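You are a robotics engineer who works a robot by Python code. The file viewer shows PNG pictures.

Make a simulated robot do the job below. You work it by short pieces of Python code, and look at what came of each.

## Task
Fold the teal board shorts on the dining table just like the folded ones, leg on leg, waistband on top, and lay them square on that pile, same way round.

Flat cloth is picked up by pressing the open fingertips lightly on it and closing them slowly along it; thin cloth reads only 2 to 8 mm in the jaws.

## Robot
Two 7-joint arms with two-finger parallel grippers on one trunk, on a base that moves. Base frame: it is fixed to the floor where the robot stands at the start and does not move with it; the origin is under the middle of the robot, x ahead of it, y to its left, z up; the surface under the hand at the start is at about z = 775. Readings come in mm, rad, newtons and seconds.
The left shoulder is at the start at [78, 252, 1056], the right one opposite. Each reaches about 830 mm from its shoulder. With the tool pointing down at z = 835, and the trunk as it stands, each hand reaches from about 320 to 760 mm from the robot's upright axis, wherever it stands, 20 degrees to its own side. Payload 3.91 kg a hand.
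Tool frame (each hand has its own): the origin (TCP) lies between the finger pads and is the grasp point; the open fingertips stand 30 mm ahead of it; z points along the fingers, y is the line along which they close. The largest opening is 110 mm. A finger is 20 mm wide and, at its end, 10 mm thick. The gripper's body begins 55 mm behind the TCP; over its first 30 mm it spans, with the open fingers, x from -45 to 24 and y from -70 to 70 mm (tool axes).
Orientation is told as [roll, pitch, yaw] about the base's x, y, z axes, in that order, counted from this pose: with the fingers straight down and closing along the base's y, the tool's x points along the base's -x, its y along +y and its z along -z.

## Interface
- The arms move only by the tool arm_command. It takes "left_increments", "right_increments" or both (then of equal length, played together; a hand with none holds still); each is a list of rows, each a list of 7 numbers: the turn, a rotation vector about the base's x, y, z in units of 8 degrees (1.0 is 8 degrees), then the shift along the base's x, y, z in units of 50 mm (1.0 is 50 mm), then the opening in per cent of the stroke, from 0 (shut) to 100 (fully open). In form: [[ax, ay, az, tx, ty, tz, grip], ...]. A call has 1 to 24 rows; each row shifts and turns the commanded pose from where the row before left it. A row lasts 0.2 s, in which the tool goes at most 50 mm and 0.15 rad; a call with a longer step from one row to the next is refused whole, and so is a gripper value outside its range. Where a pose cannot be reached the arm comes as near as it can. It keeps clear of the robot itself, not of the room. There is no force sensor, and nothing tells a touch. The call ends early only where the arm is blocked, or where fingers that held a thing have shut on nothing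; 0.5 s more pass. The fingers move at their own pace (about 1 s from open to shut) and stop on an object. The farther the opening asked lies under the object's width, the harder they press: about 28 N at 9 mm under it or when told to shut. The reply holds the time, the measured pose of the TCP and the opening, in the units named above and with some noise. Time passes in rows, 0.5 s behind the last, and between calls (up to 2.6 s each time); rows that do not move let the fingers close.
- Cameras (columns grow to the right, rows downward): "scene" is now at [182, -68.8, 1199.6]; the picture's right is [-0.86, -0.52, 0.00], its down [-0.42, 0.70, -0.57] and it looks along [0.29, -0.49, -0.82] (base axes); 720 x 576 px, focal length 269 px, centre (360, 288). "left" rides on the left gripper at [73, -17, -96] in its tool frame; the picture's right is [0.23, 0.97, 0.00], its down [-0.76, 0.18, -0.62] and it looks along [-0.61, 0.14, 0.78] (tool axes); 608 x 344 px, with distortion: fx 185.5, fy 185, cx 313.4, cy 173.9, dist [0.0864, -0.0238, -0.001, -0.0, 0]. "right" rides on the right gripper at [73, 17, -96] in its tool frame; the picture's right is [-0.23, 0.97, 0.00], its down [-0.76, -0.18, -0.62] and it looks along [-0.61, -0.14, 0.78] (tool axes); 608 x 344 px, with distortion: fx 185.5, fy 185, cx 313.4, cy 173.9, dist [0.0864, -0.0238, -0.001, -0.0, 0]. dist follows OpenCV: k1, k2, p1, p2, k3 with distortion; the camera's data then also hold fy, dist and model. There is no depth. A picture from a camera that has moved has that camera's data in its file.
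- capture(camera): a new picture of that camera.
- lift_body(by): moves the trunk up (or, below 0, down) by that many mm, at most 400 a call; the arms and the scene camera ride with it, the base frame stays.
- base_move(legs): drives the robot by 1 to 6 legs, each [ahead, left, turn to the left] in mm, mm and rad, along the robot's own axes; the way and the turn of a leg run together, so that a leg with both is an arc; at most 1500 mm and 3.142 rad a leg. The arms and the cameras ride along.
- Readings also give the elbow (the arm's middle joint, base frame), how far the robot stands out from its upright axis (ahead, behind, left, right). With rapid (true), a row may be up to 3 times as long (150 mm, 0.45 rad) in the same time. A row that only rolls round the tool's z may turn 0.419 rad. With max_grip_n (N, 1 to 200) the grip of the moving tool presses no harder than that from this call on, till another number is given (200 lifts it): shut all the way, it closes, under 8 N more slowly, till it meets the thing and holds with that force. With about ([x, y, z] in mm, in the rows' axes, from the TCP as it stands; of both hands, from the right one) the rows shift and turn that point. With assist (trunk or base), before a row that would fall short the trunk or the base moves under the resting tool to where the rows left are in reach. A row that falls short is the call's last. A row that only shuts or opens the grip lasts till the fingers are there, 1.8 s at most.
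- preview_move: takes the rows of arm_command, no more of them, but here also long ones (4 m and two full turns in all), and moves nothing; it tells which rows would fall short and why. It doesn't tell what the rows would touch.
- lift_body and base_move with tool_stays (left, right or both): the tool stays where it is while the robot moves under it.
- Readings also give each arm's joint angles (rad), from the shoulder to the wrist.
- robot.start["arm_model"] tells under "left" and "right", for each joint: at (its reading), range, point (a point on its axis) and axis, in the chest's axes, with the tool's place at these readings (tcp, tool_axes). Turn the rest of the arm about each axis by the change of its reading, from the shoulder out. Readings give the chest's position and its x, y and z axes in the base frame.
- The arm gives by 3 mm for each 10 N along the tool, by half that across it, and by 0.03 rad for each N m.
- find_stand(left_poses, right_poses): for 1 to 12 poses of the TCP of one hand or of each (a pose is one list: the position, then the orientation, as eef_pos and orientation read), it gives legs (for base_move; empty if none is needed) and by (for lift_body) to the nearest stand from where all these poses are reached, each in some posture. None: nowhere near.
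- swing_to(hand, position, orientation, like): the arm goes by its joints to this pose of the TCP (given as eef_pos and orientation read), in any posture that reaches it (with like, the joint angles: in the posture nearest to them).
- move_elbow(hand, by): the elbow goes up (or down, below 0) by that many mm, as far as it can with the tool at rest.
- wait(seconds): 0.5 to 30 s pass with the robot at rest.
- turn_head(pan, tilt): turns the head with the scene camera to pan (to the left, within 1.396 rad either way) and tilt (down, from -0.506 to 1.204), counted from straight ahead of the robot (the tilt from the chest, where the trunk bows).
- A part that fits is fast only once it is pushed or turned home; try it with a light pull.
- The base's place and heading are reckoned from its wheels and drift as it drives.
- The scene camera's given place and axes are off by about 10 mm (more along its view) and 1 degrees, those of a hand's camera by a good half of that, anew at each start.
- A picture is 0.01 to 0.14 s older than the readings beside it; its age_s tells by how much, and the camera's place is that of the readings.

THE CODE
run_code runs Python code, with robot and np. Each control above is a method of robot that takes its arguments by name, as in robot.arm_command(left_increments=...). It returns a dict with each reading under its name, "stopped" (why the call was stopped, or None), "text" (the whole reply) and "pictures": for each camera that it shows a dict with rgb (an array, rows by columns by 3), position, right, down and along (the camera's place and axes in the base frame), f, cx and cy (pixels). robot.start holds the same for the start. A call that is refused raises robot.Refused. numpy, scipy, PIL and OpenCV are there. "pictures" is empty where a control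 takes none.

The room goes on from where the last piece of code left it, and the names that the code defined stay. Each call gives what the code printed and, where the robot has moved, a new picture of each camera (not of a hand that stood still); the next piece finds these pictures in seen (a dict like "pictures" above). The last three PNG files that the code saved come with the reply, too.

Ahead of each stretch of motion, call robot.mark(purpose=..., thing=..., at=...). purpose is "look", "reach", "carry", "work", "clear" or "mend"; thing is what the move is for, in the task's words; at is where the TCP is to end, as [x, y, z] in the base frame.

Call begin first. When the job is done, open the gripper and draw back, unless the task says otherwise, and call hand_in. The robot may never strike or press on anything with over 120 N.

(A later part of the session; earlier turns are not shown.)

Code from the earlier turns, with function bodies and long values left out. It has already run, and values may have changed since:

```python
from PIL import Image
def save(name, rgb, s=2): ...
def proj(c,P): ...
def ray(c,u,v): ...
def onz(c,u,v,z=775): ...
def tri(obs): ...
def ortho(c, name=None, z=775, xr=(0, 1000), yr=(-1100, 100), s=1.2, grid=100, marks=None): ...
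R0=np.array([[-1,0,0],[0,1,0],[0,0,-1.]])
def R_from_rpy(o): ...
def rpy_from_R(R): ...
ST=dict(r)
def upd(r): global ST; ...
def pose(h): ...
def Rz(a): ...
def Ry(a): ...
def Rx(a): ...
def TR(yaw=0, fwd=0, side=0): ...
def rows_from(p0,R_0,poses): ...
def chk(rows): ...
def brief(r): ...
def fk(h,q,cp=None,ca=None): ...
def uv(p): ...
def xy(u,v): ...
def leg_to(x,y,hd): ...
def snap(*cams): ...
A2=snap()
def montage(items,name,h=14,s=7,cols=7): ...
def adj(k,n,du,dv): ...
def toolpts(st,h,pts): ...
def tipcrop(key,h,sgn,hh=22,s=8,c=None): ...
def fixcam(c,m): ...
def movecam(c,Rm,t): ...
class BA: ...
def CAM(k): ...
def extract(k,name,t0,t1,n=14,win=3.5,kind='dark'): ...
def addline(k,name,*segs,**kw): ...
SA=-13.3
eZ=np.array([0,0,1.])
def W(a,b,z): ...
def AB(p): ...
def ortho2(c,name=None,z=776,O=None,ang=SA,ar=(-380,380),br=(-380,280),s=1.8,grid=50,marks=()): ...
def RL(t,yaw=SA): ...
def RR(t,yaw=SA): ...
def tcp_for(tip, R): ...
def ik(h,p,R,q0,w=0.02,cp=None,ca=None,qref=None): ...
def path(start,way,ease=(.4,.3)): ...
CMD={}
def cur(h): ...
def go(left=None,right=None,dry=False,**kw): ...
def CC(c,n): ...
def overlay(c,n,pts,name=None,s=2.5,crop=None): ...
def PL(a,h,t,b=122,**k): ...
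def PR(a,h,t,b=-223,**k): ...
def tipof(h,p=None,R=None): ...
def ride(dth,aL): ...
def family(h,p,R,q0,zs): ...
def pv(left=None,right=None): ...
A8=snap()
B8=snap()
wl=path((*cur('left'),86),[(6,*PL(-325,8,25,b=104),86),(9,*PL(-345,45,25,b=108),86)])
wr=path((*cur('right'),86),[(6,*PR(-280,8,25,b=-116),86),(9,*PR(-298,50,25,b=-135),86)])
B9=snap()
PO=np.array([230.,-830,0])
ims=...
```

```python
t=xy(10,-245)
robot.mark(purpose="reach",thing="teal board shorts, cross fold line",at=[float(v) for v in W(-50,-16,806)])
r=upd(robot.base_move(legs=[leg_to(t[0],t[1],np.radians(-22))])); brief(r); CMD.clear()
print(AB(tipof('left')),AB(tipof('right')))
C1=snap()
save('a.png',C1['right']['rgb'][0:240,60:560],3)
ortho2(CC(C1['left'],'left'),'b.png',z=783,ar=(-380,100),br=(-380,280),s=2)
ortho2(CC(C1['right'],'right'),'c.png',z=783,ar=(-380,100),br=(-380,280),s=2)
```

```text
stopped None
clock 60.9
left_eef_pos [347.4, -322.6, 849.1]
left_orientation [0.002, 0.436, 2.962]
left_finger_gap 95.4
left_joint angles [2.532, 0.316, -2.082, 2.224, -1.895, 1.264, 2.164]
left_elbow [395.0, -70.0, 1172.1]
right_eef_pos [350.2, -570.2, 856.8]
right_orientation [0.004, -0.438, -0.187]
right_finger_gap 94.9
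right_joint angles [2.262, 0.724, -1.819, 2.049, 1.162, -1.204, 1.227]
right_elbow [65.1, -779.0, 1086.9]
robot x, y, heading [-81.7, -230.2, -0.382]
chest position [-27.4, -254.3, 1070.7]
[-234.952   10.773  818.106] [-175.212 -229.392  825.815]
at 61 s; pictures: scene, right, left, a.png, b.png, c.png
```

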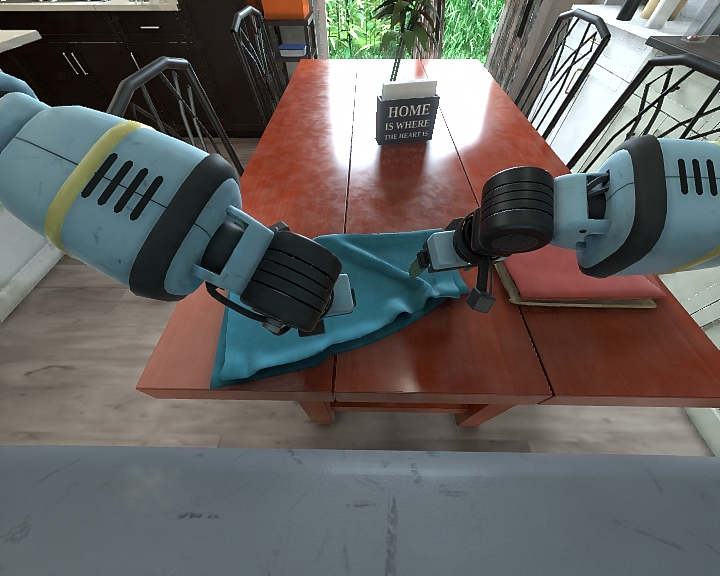

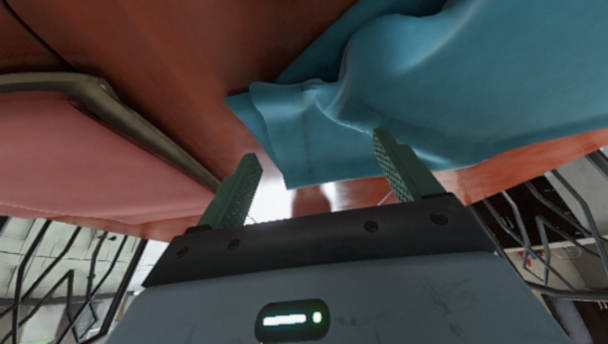

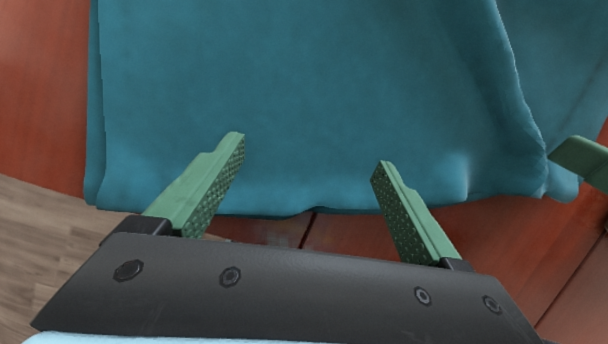

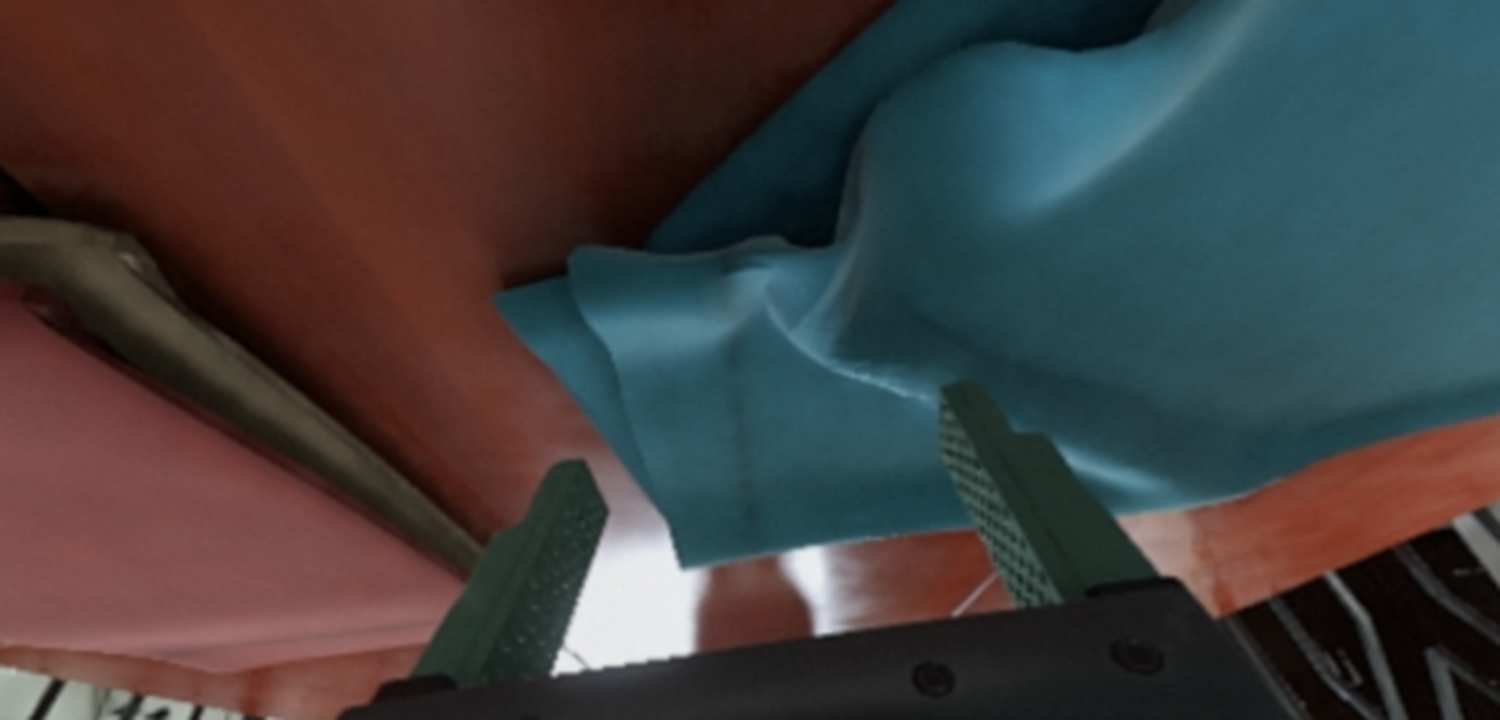

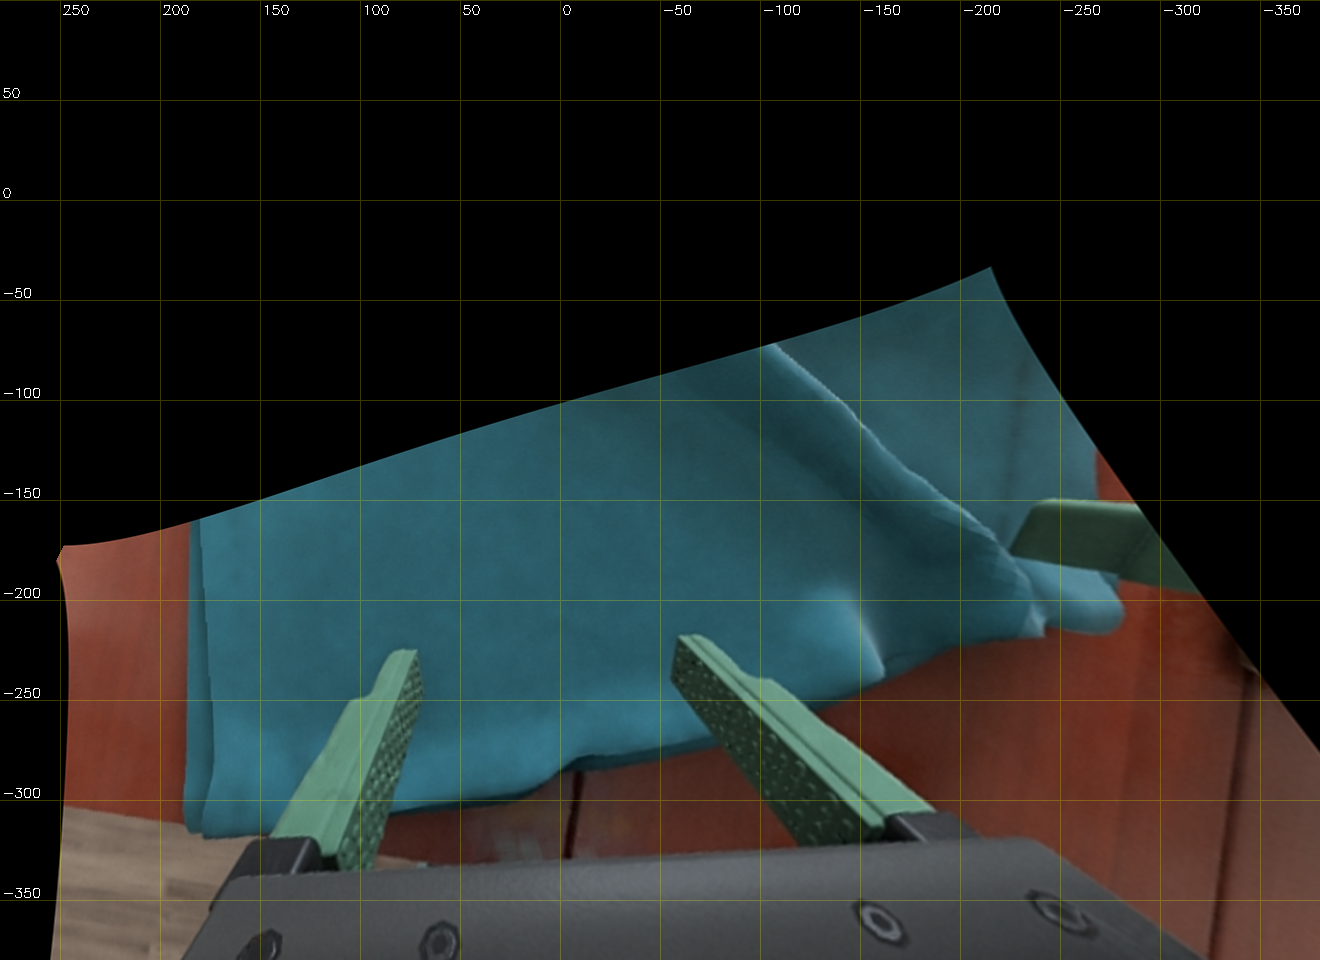

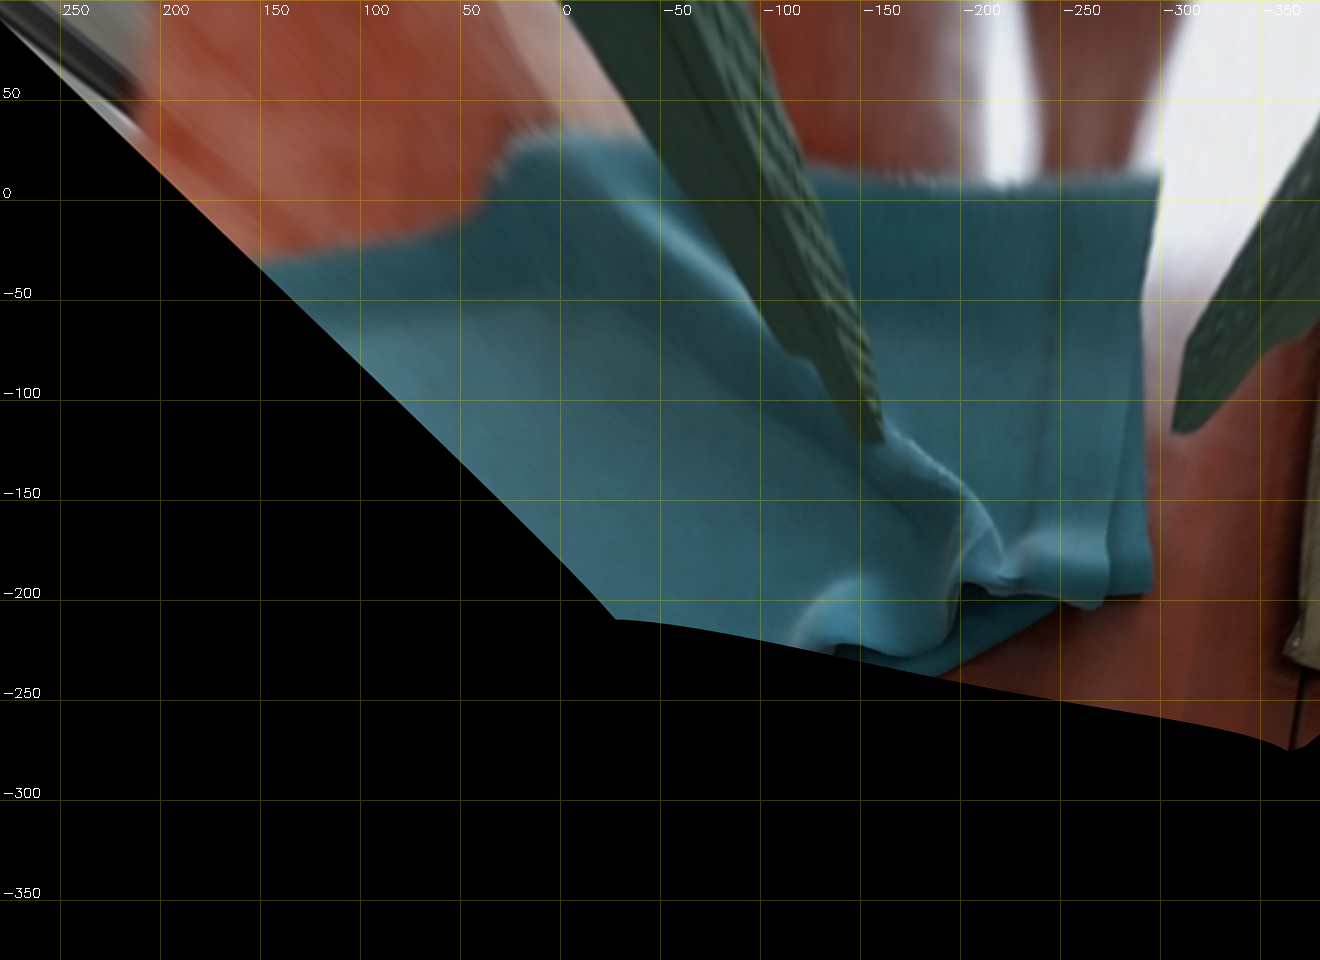

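```python
robot.mark(purpose="mend",thing="teal board shorts: draw the ridge out at the waistband",at=[float(v) for v in W(-158,-284,808)])
def PZ(a,b,z,R): return tcp_for(W(a,b,z),R),R
wl=path((*cur('left'),86),[(5,*PZ(-175,10,796,RL(18)),80),(9,*PZ(-170,10,774,RL(15)),80)])
wr=path((*cur('right'),86),[(5,*PZ(-158,-254,815,RR(3)),5),(9,*PZ(-158,-254,778,RR(0)),5)])
go(wl,wr); C2=snap()
save('a.png',C2['right']['rgb'][0:240,60:560],3)
```

```text
left (9, np.float64(17.6), np.float64(0.026))
right (9, np.float64(12.0), np.float64(0.078))
every row is in reach
stopped None
clock 63.4
left_eef_pos [415.7, -339.4, 806.1]
left_orientation [0.0, 0.263, 2.909]
left_finger_gap 86.7
left_joint angles [2.407, 0.368, -2.105, 1.908, -1.752, 1.11, 1.733]
left_elbow [409.1, -57.0, 1130.0]
right_eef_pos [366.2, -598.7, 809.7]
right_orientation [0.004, -0.003, -0.229]
right_finger_gap 5.6
right_joint angles [2.19, 0.581, -1.826, 1.607, 1.607, -1.339, 0.857]
right_elbow [106.0, -751.9, 1068.0]
robot x, y, heading [-81.5, -230.5, -0.382]
chest position [-27.4, -254.2, 1070.2]
>> left joints allow a turn about the tool's z of: [4.712, -1.222]
>> right joints allow a turn about the tool's z of: [2.094, -3.84]
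left meas-cmd [-0.1 -0.   0.8] [-0.    -0.001 -0.   ]
right meas-cmd [0.4 0.1 1.7] [ 0.003 -0.004  0.003]
at 63 s; pictures: scene, right, left, a.png
```

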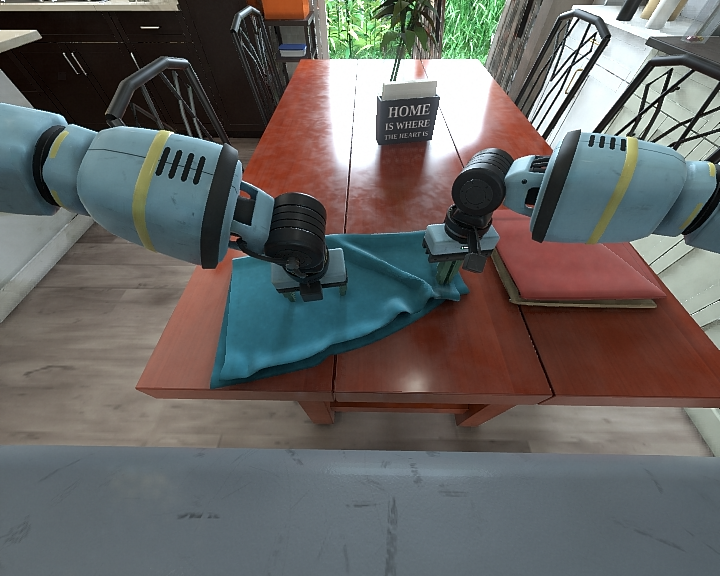

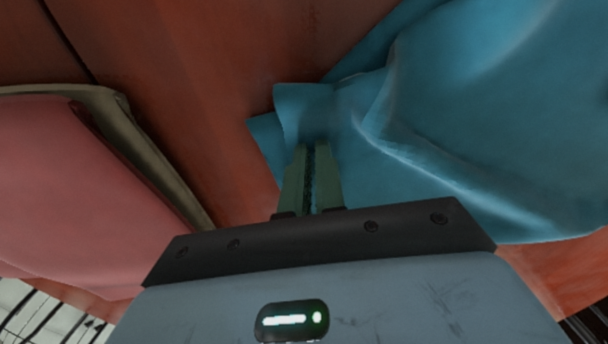

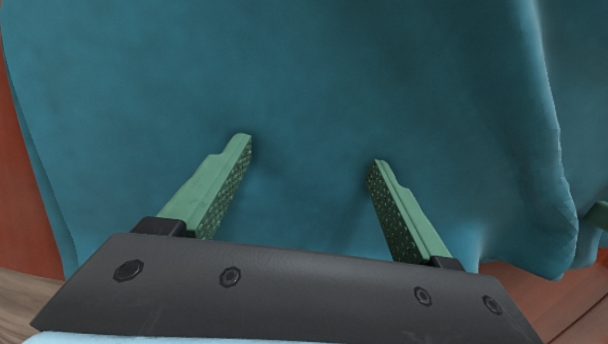

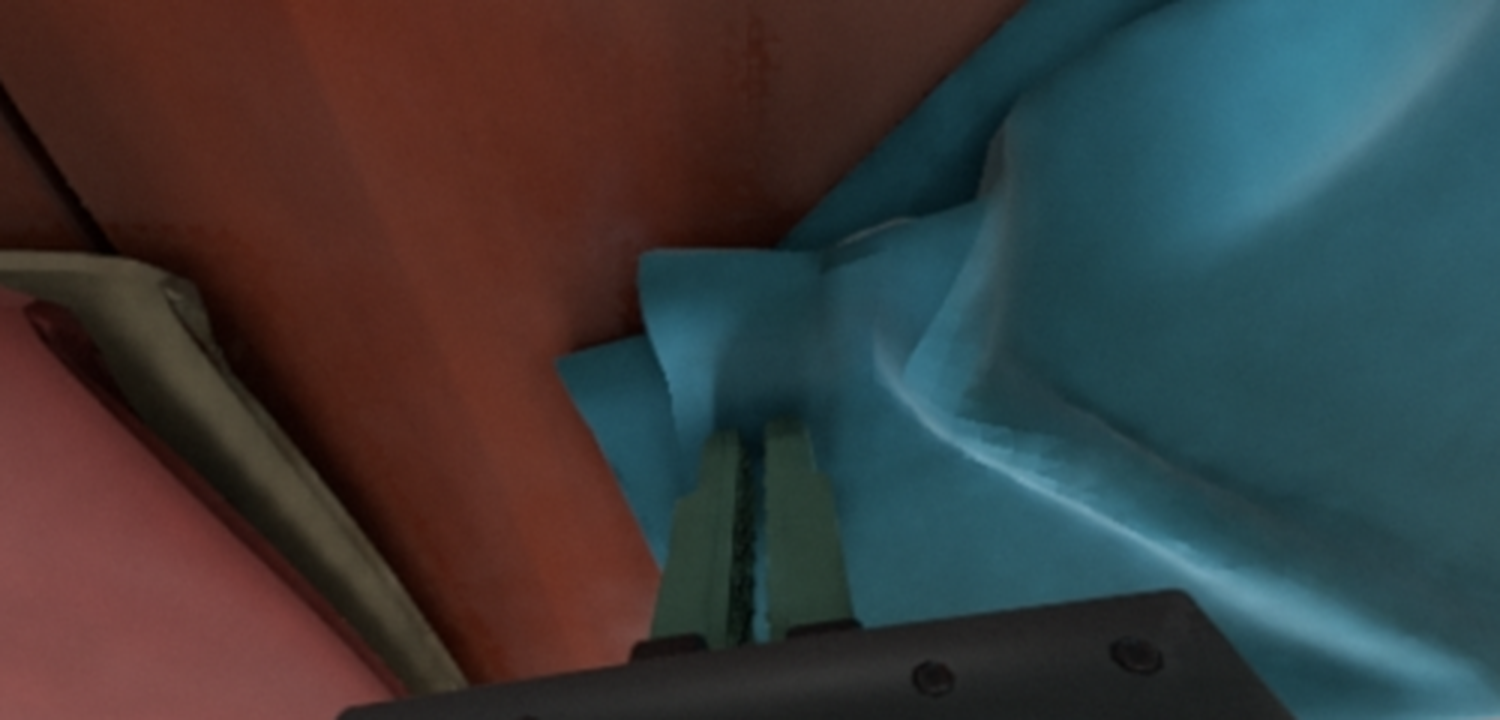

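```python
wl=path((*cur('left'),80),[(1,*PZ(-170,10,770.5,RL(15)),80),(7,*PZ(-170,10,770.5,RL(15)),80)])
wr=path((*cur('right'),5),[(1,*PZ(-158,-254,778.3,RR(0)),5),(7,*PZ(-158,-278,778.5,RR(0)),5)])
go(wl,wr); C3=snap()
save('a.png',C3['right']['rgb'][0:240,60:560],3)
save('b.png',C3['scene']['rgb'][200:410,190:530],4)
```

```text
left (7, np.float64(3.5), np.float64(0.0))
right (7, np.float64(5.6), np.float64(0.0))
every row is in reach
stopped None
clock 65.8
left_eef_pos [415.7, -339.6, 805.6]
left_orientation [-0.002, 0.265, 2.909]
left_finger_gap 86.9
left_joint angles [2.403, 0.368, -2.105, 1.906, -1.756, 1.112, 1.735]
left_elbow [409.1, -56.9, 1129.2]
right_eef_pos [359.9, -622.0, 809.8]
right_orientation [0.0, -0.003, -0.23]
right_finger_gap 5.1
right_joint angles [2.187, 0.63, -1.822, 1.609, 1.6, -1.346, 0.813]
right_elbow [93.0, -762.0, 1065.9]
robot x, y, heading [-81.5, -230.5, -0.382]
chest position [-27.7, -254.0, 1070.2]
>> left joints allow a turn about the tool's z of: [4.712, -1.222]
>> right joints allow a turn about the tool's z of: [2.094, -3.665]
left meas-cmd [-0.1 -0.2  3.8] [ 0.001 -0.004  0.   ]
right meas-cmd [-0.4  0.2  1.3] [-0.001 -0.003  0.002]
at 66 s; pictures: scene, right, a.png, b.png
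```

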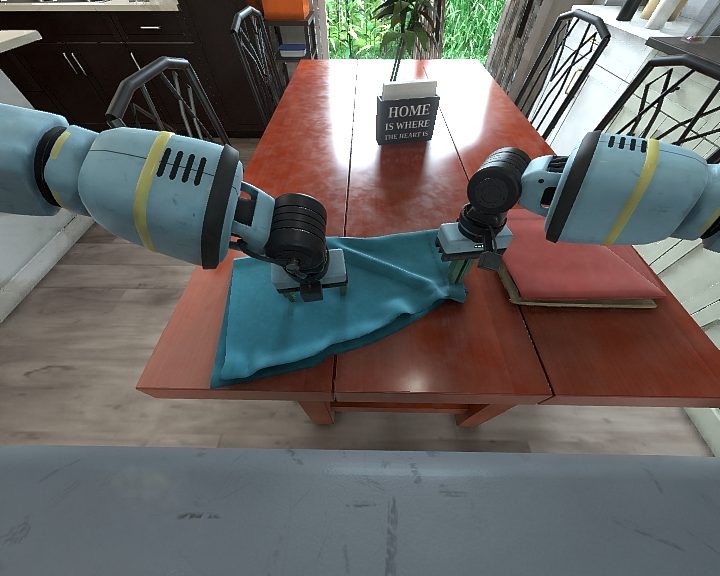

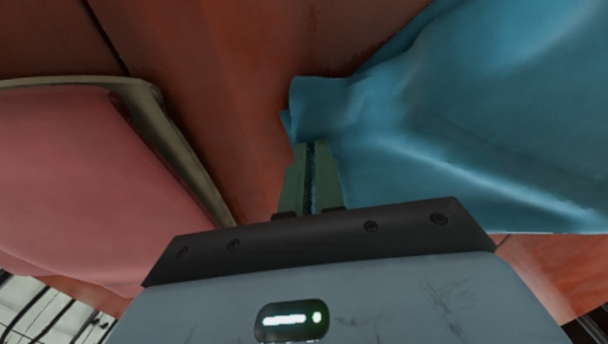

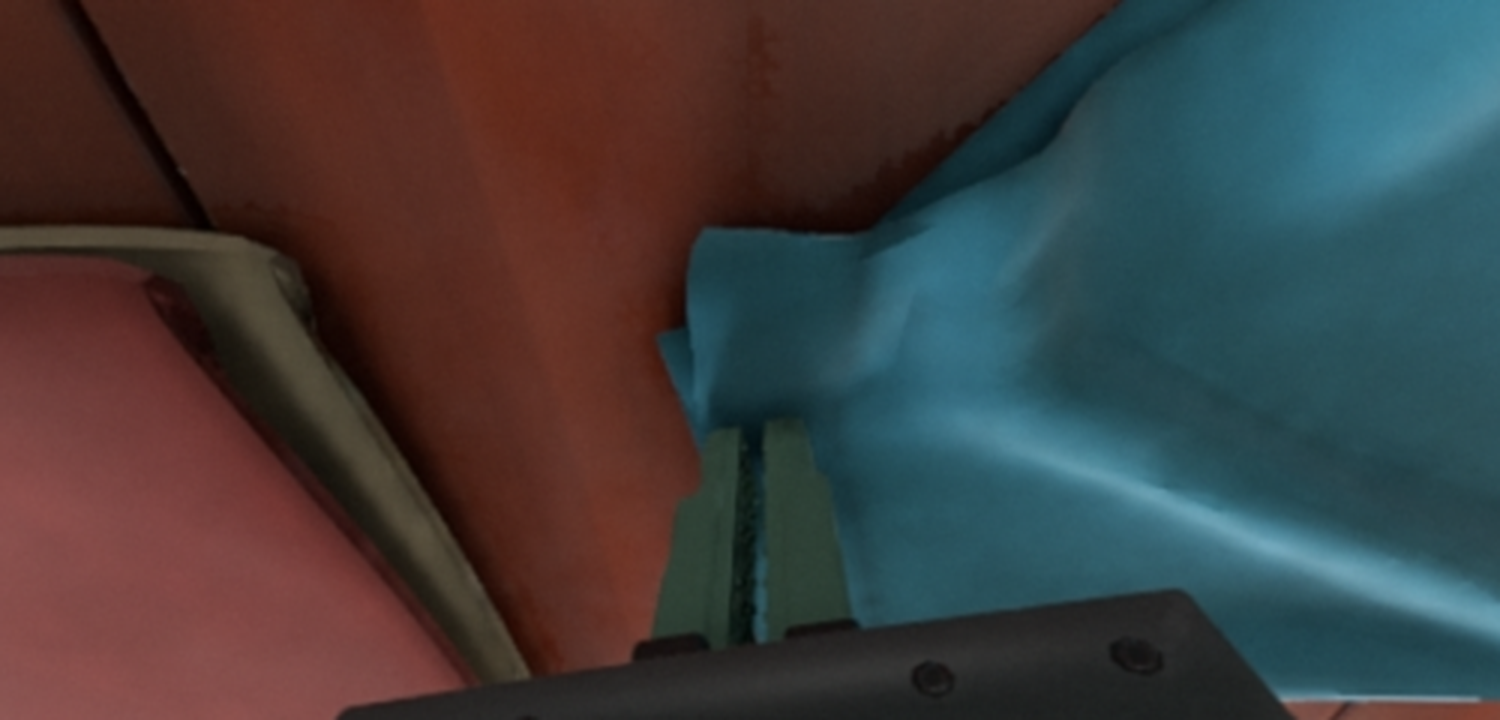

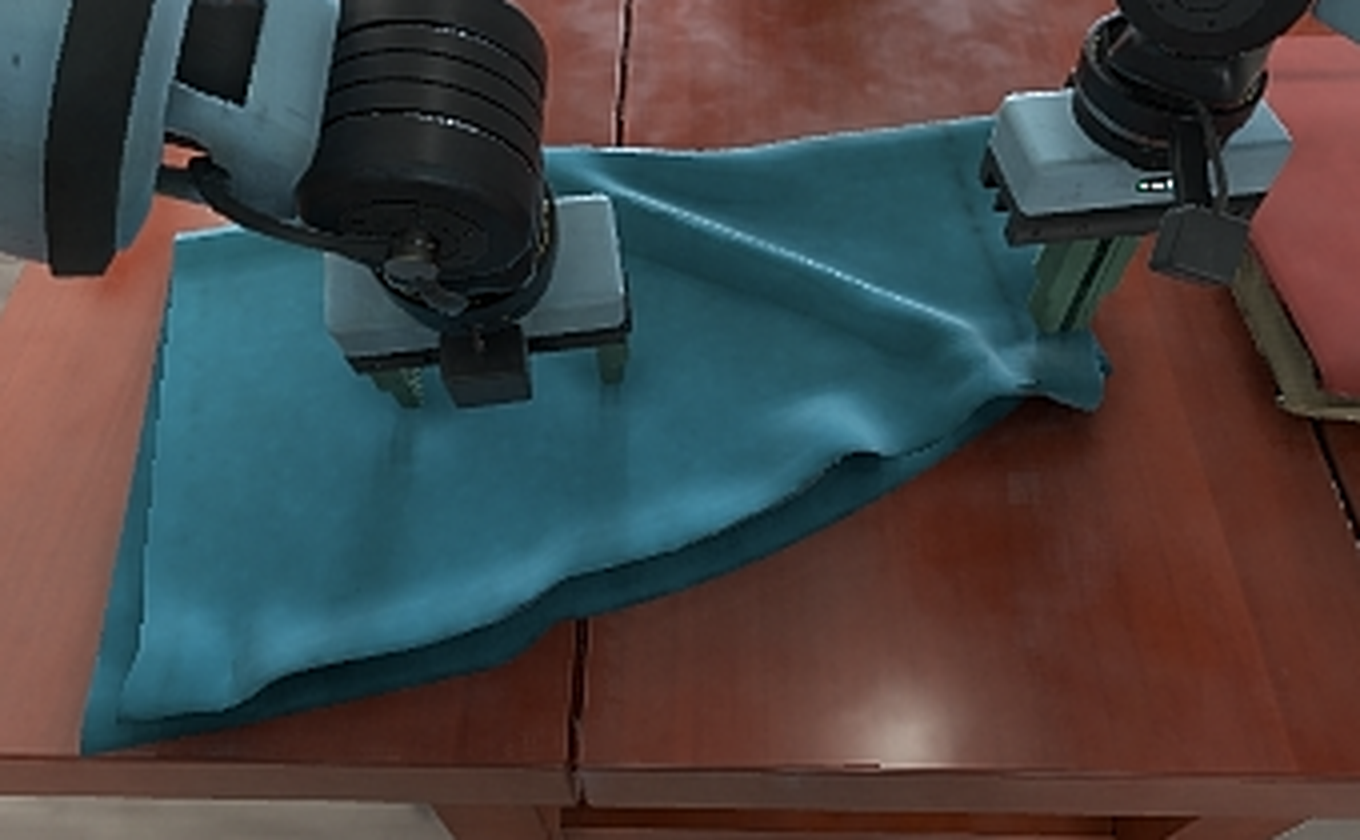

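```python
BC=-15
robot.mark(purpose="reach",thing="teal board shorts, cross fold line",at=[float(v) for v in W(-52,BC,806)])
def RV(yaw=SA,t=0): return Rz(yaw)@Ry(-t)@R0
wl=path((*cur('left'),80),[(2,*PZ(-170,10,770.5,RL(15)),80),(4,*PZ(-165,10,815,RL(13,SA-10)),80),(14,W(-85,15,880),RV(SA+85),75),(24,W(-52,BC,860),RV(SA),75)])
wr=path((*cur('right'),5),[(2,*PZ(-158,-284,778.6,RR(0)),5),(5,*PZ(-160,-284,815,RR(0)),10),(14,W(-225,-170,875),RV(),75),(24,W(-244,BC,858),RV(),75)])
go(wl,wr); C4=snap()
ortho2(CC(C4['left'],'left'),'b.png',z=785,ar=(-380,100),br=(-380,280),s=2)
ortho2(CC(C4['right'],'right'),'c.png',z=783,ar=(-380,100),br=(-380,280),s=2)
ortho2(CC(C4['scene'],'scene'),'a.png',z=783,ar=(-380,100),br=(-380,280),s=2)
```

```text
left (24, np.float64(24.3), np.float64(0.15))
right (24, np.float64(19.4), np.float64(0.0))
every row is in reach
stopped None
clock 71.2
left_eef_pos [524.2, -390.3, 860.1]
left_orientation [-0.003, 0.002, -0.234]
left_finger_gap 83.5
left_joint angles [2.246, 0.23, -1.813, 1.14, -1.377, 1.419, -2.107]
left_elbow [405.9, -107.9, 1090.1]
right_eef_pos [337.0, -346.9, 858.7]
right_orientation [0.005, -0.004, -0.234]
right_finger_gap 82.1
right_joint angles [2.257, 0.093, -1.737, 1.705, 1.669, -1.398, 1.442]
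right_elbow [200.0, -619.8, 1097.0]
robot x, y, heading [-81.5, -230.5, -0.382]
chest position [-27.4, -254.4, 1071.5]
>> left joints allow a turn about the tool's z of: [0.873, -5.236]
>> right joints allow a turn about the tool's z of: [1.571, -4.363]
left meas-cmd [0.3 0.3 0.1] [-0.002  0.003 -0.002]
right meas-cmd [-0.1 -0.4  0.7] [ 0.004 -0.005 -0.002]
at 71 s; pictures: scene, right, left, b.png, c.png, a.png
```

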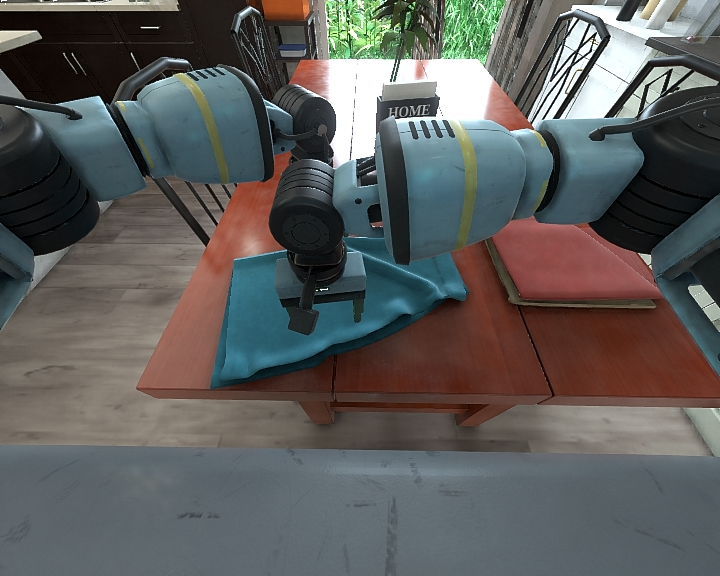

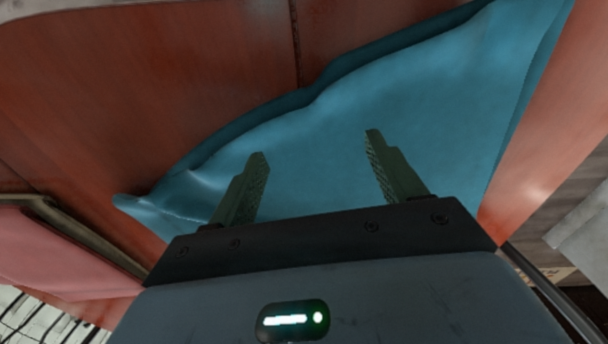

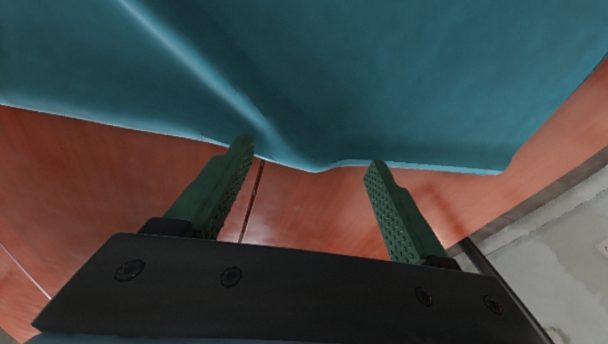

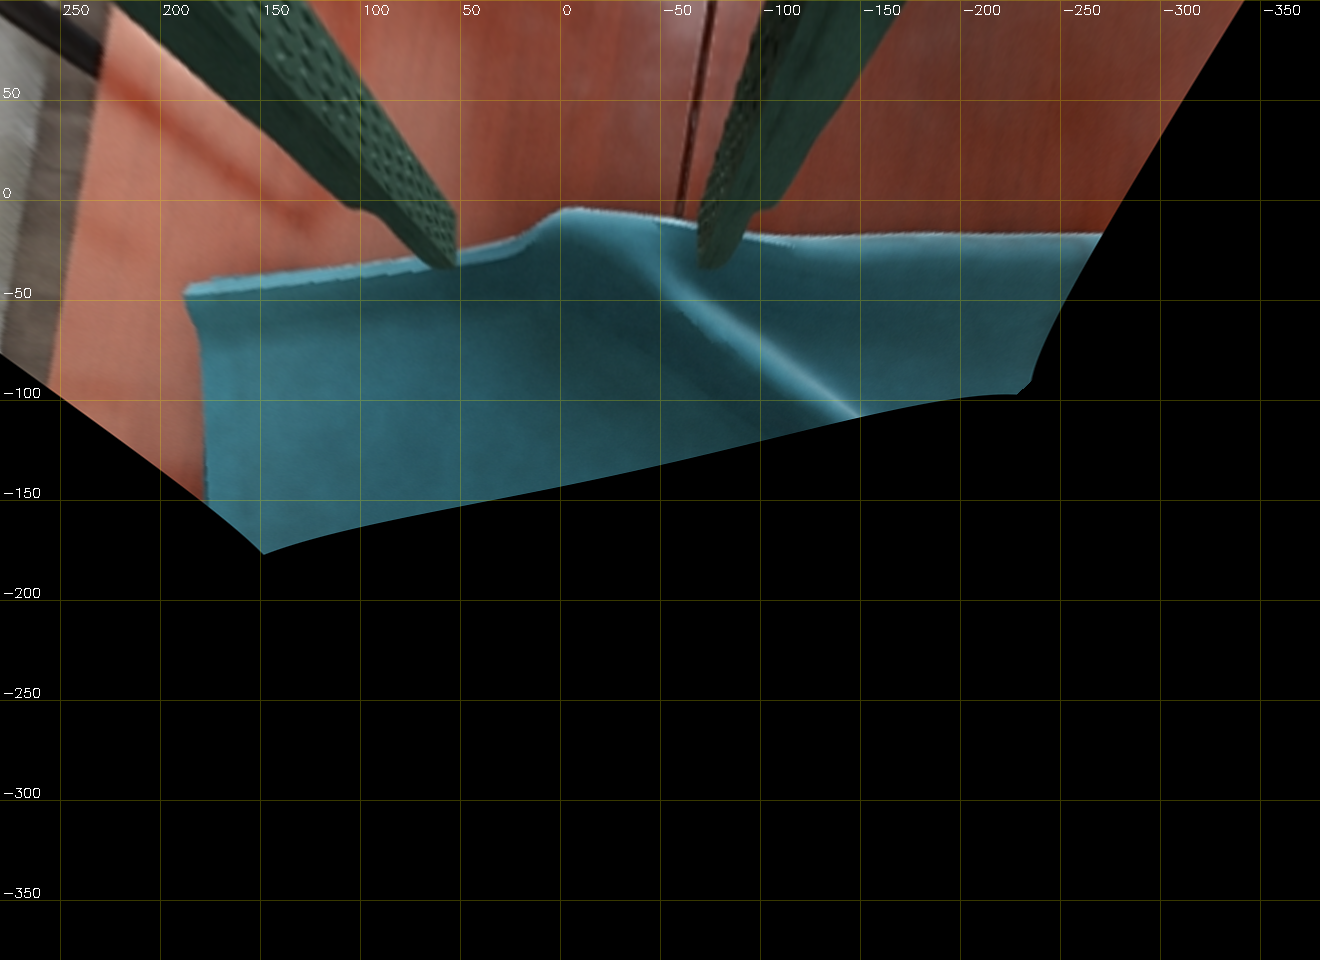

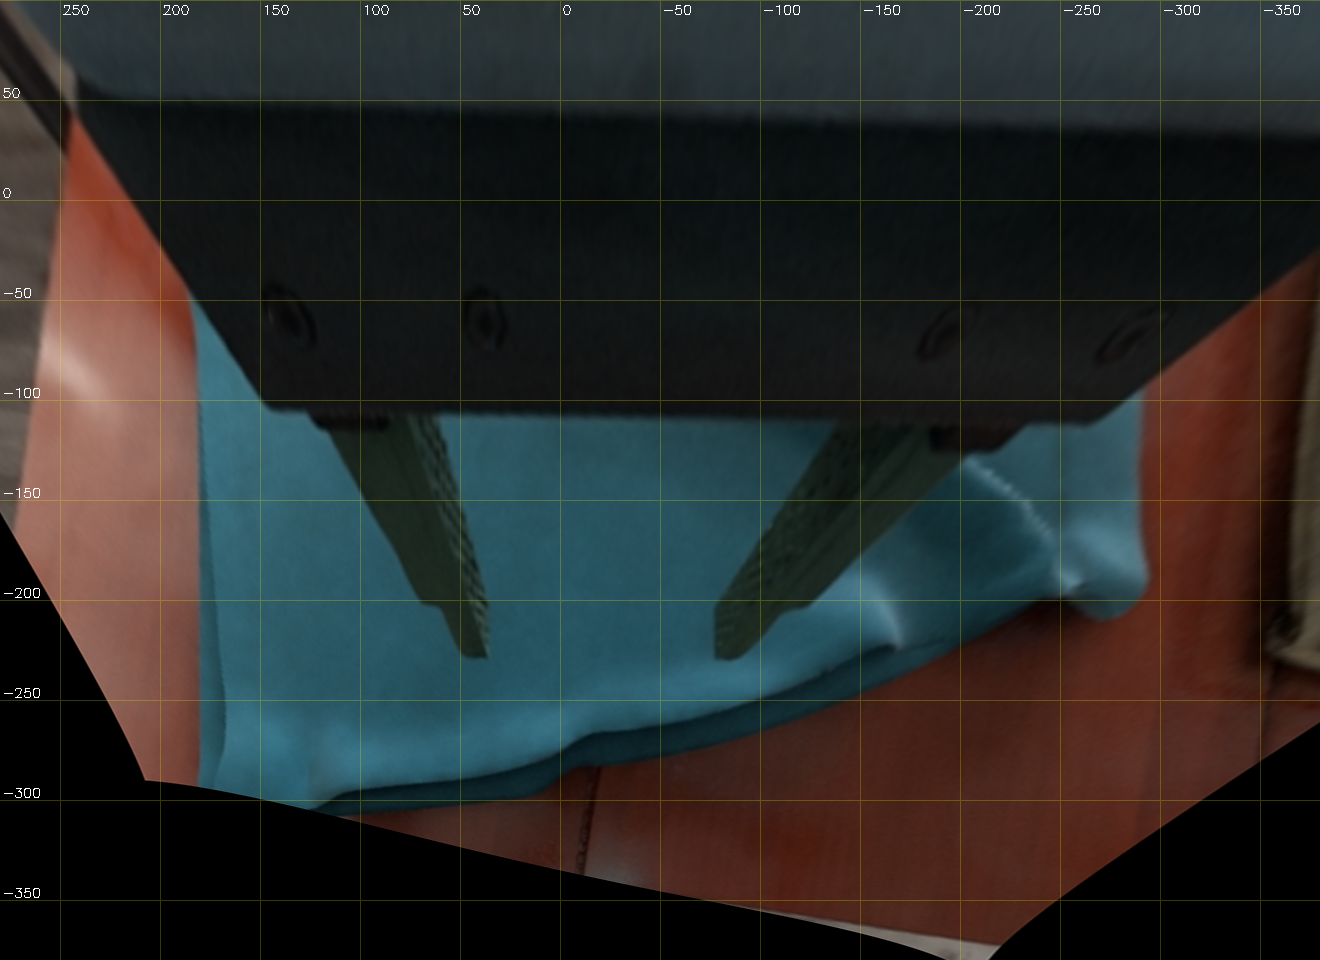

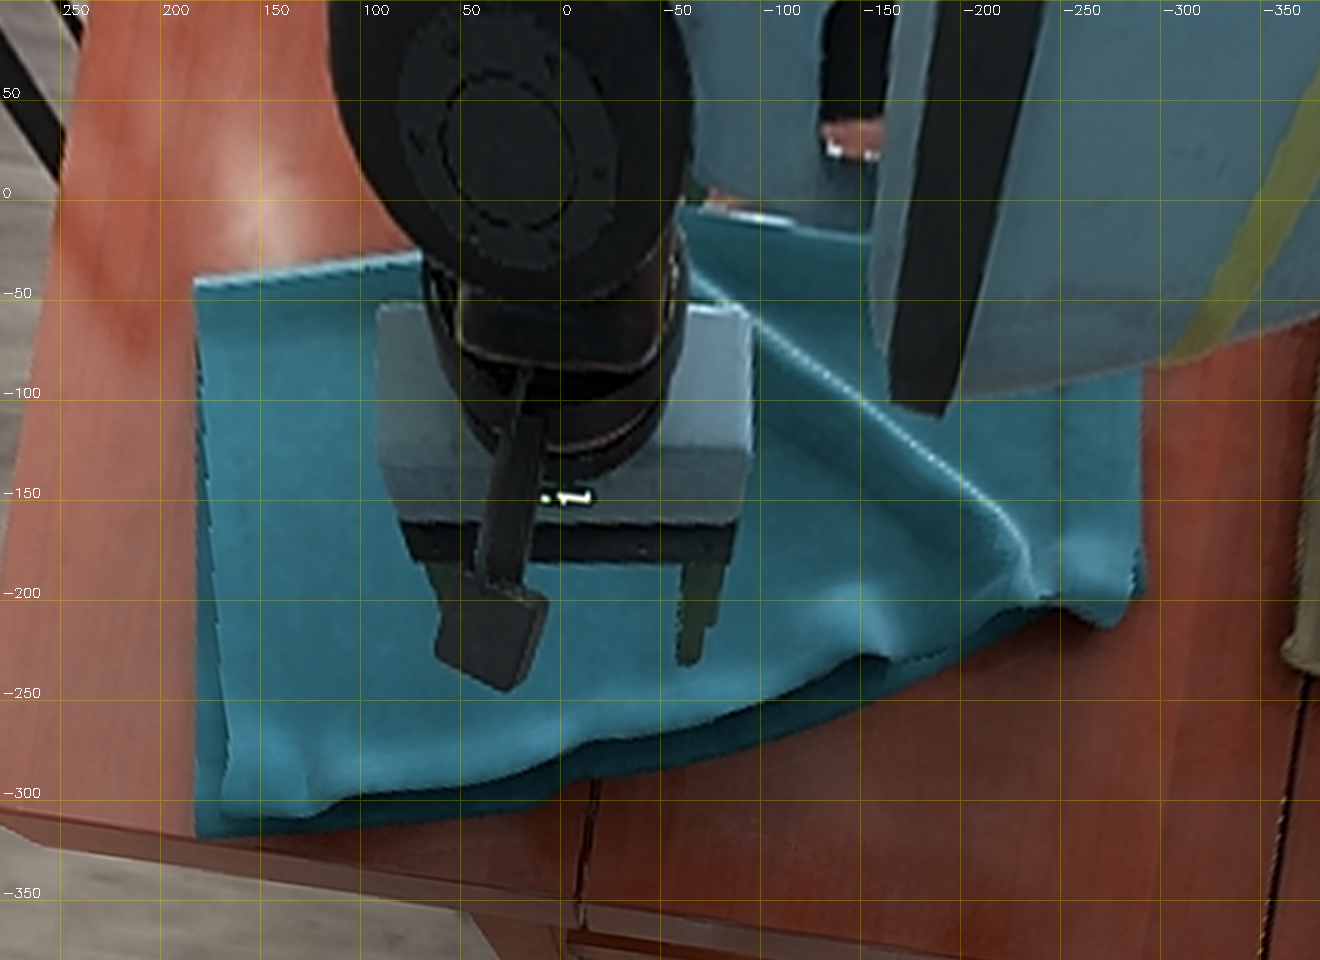

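```python
PA=-20.; eP=np.array([np.cos(np.radians(PA)),np.sin(np.radians(PA)),0]); eQ=np.array([-eP[1],eP[0],0])
def WP(p,q,z): return PO+p*eP+q*eQ+z*eZ
def PQ(x): d=np.asarray(x,float)-PO; return np.array([d@eP,d@eQ,np.asarray(x)[...,2]]).T
def RP(t): return Rz(PA)@Ry(-t)@Rz(90)@R0
def HP(p,q,z,t): R=RP(t); return WP(p,q,z)-R@np.array([0,0,30.]),R   # (p,q,z): midpoint between the fingertips
x0,y0,h0=ST['robot x, y, heading']; b0=np.array([x0,y0,0]); print('robot in pile frame',PQ(b0))
for pr_ in(-500,-520):
    nb=WP(pr_,0,0); Rm=Rz(PA-np.degrees(h0)); T=nb-Rm@b0; inv=lambda p,R:(Rm.T@(p-T),Rm.T@R)
    seq=[(120,1075,10),(200,1070,25),(265,1045,38),(200,990,45),(120,915,55),(60,855,62),(22,822,66),(-40,830,66)]
    wl=[(*inv(*HP(p,92,z,t)),0) for p,z,t in seq]; wr=[(*inv(*HP(p,-92,z,t)),0) for p,z,t in seq]
    print(pr_,uv(nb),pv(wl,wr))
wl=path((*cur('left'),75),[(4,W(-58,-14,815),RV(),75),(7,W(-58,-14,801.5),RV(),75)])
wr=path((*cur('right'),75),[(4,W(-242,-17,819),RV(),75),(7,W(-242,-17,806.5),RV(),75)])
go(wl,wr); C5=snap()
```

```text
robot in pile frame [-497.755  456.806    0.   ]
-500 [  24.48  -700.853] every row is in reach
-520 [   4.493 -701.551] every row is in reach
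left (7, np.float64(13.8), np.float64(0.0))
right (7, np.float64(11.9), np.float64(0.0))
every row is in reach
stopped None
clock 73.0
left_eef_pos [518.8, -388.3, 804.6]
left_orientation [-0.002, 0.0, -0.232]
left_finger_gap 80.9
left_joint angles [2.159, 0.229, -1.843, 1.148, -1.435, 1.337, -2.086]
left_elbow [408.0, -108.0, 1061.0]
right_eef_pos [337.8, -349.0, 808.4]
right_orientation [0.004, -0.005, -0.232]
right_finger_gap 82.1
right_joint angles [2.171, 0.082, -1.798, 1.684, 1.578, -1.34, 1.442]
right_elbow [203.0, -619.0, 1067.0]
robot x, y, heading [-81.5, -230.5, -0.382]
chest position [-27.9, -254.3, 1071.6]
>> left joints allow a turn about the tool's z of: [0.873, -5.236]
>> right joints allow a turn about the tool's z of: [1.571, -4.363]
left meas-cmd [ 0.5 -0.   3.1] [-0.002  0.     0.   ]
right meas-cmd [-0.8 -0.1  1.9] [ 0.003 -0.006  0.   ]
at 73 s; pictures: scene, right, left
```

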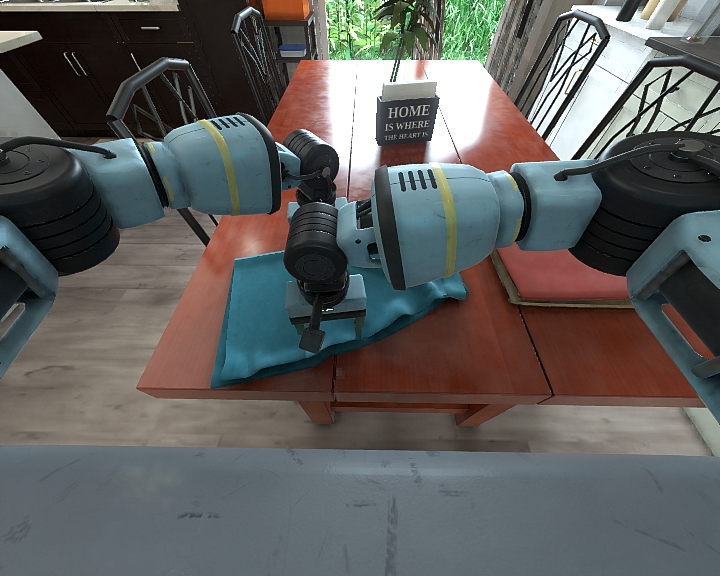

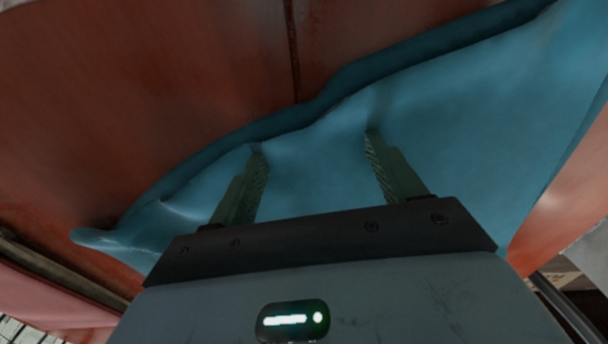

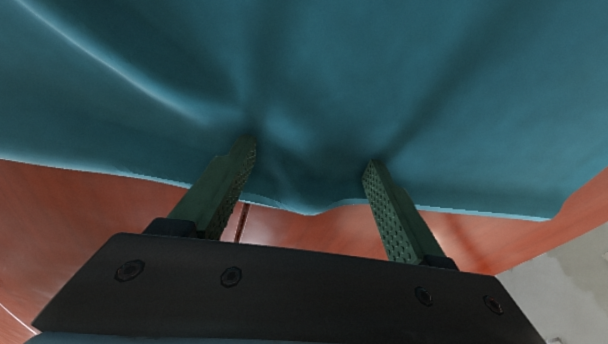

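```python
robot.mark(purpose="work",thing="teal board shorts: pinch the cross fold",at=[float(v) for v in W(-242,-17,805)])
pL,QL=cur('left'); pR,QR=cur('right')
wl=[];wr=[]
for i in range(0,17):
    g=max(75-5*i,0); g=0 if g<15 else g
    wl.append((pL,QL,g)); wr.append((pR-1.8*eZ,QR,g))
go(wl[:16],wr[:16]); C6=snap()
save('a.png',C6['right']['rgb'][0:260,20:608],2.6)
save('b.png',C6['left']['rgb'][0:260,20:608],2.6)
save('c.png',C6['scene']['rgb'][200:410,190:530],4)
```

```text
left (16, np.float64(0.0), np.float64(0.0))
right (16, np.float64(1.8), np.float64(0.0))
every row is in reach
stopped None
clock 79.2
left_eef_pos [519.0, -387.5, 805.6]
left_orientation [-0.005, 0.0, -0.23]
left_finger_gap 12.6
left_joint angles [2.162, 0.234, -1.84, 1.155, -1.436, 1.337, -2.082]
left_elbow [408.1, -106.9, 1060.9]
right_eef_pos [339.1, -348.4, 808.8]
right_orientation [0.003, -0.004, -0.229]
right_finger_gap 9.0
right_joint angles [2.182, 0.079, -1.805, 1.677, 1.59, -1.333, 1.433]
right_elbow [202.9, -617.8, 1069.0]
robot x, y, heading [-81.5, -230.5, -0.382]
chest position [-27.9, -254.0, 1071.0]
>> left joints allow a turn about the tool's z of: [0.873, -5.236]
>> right joints allow a turn about the tool's z of: [1.571, -4.363]
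left meas-cmd [0.7 0.8 4.1] [-0.005  0.001  0.002]
right meas-cmd [0.5 0.5 4.1] [ 0.002 -0.005  0.003]
at 79 s; pictures: scene, right, left, a.png, b.png, c.png
```

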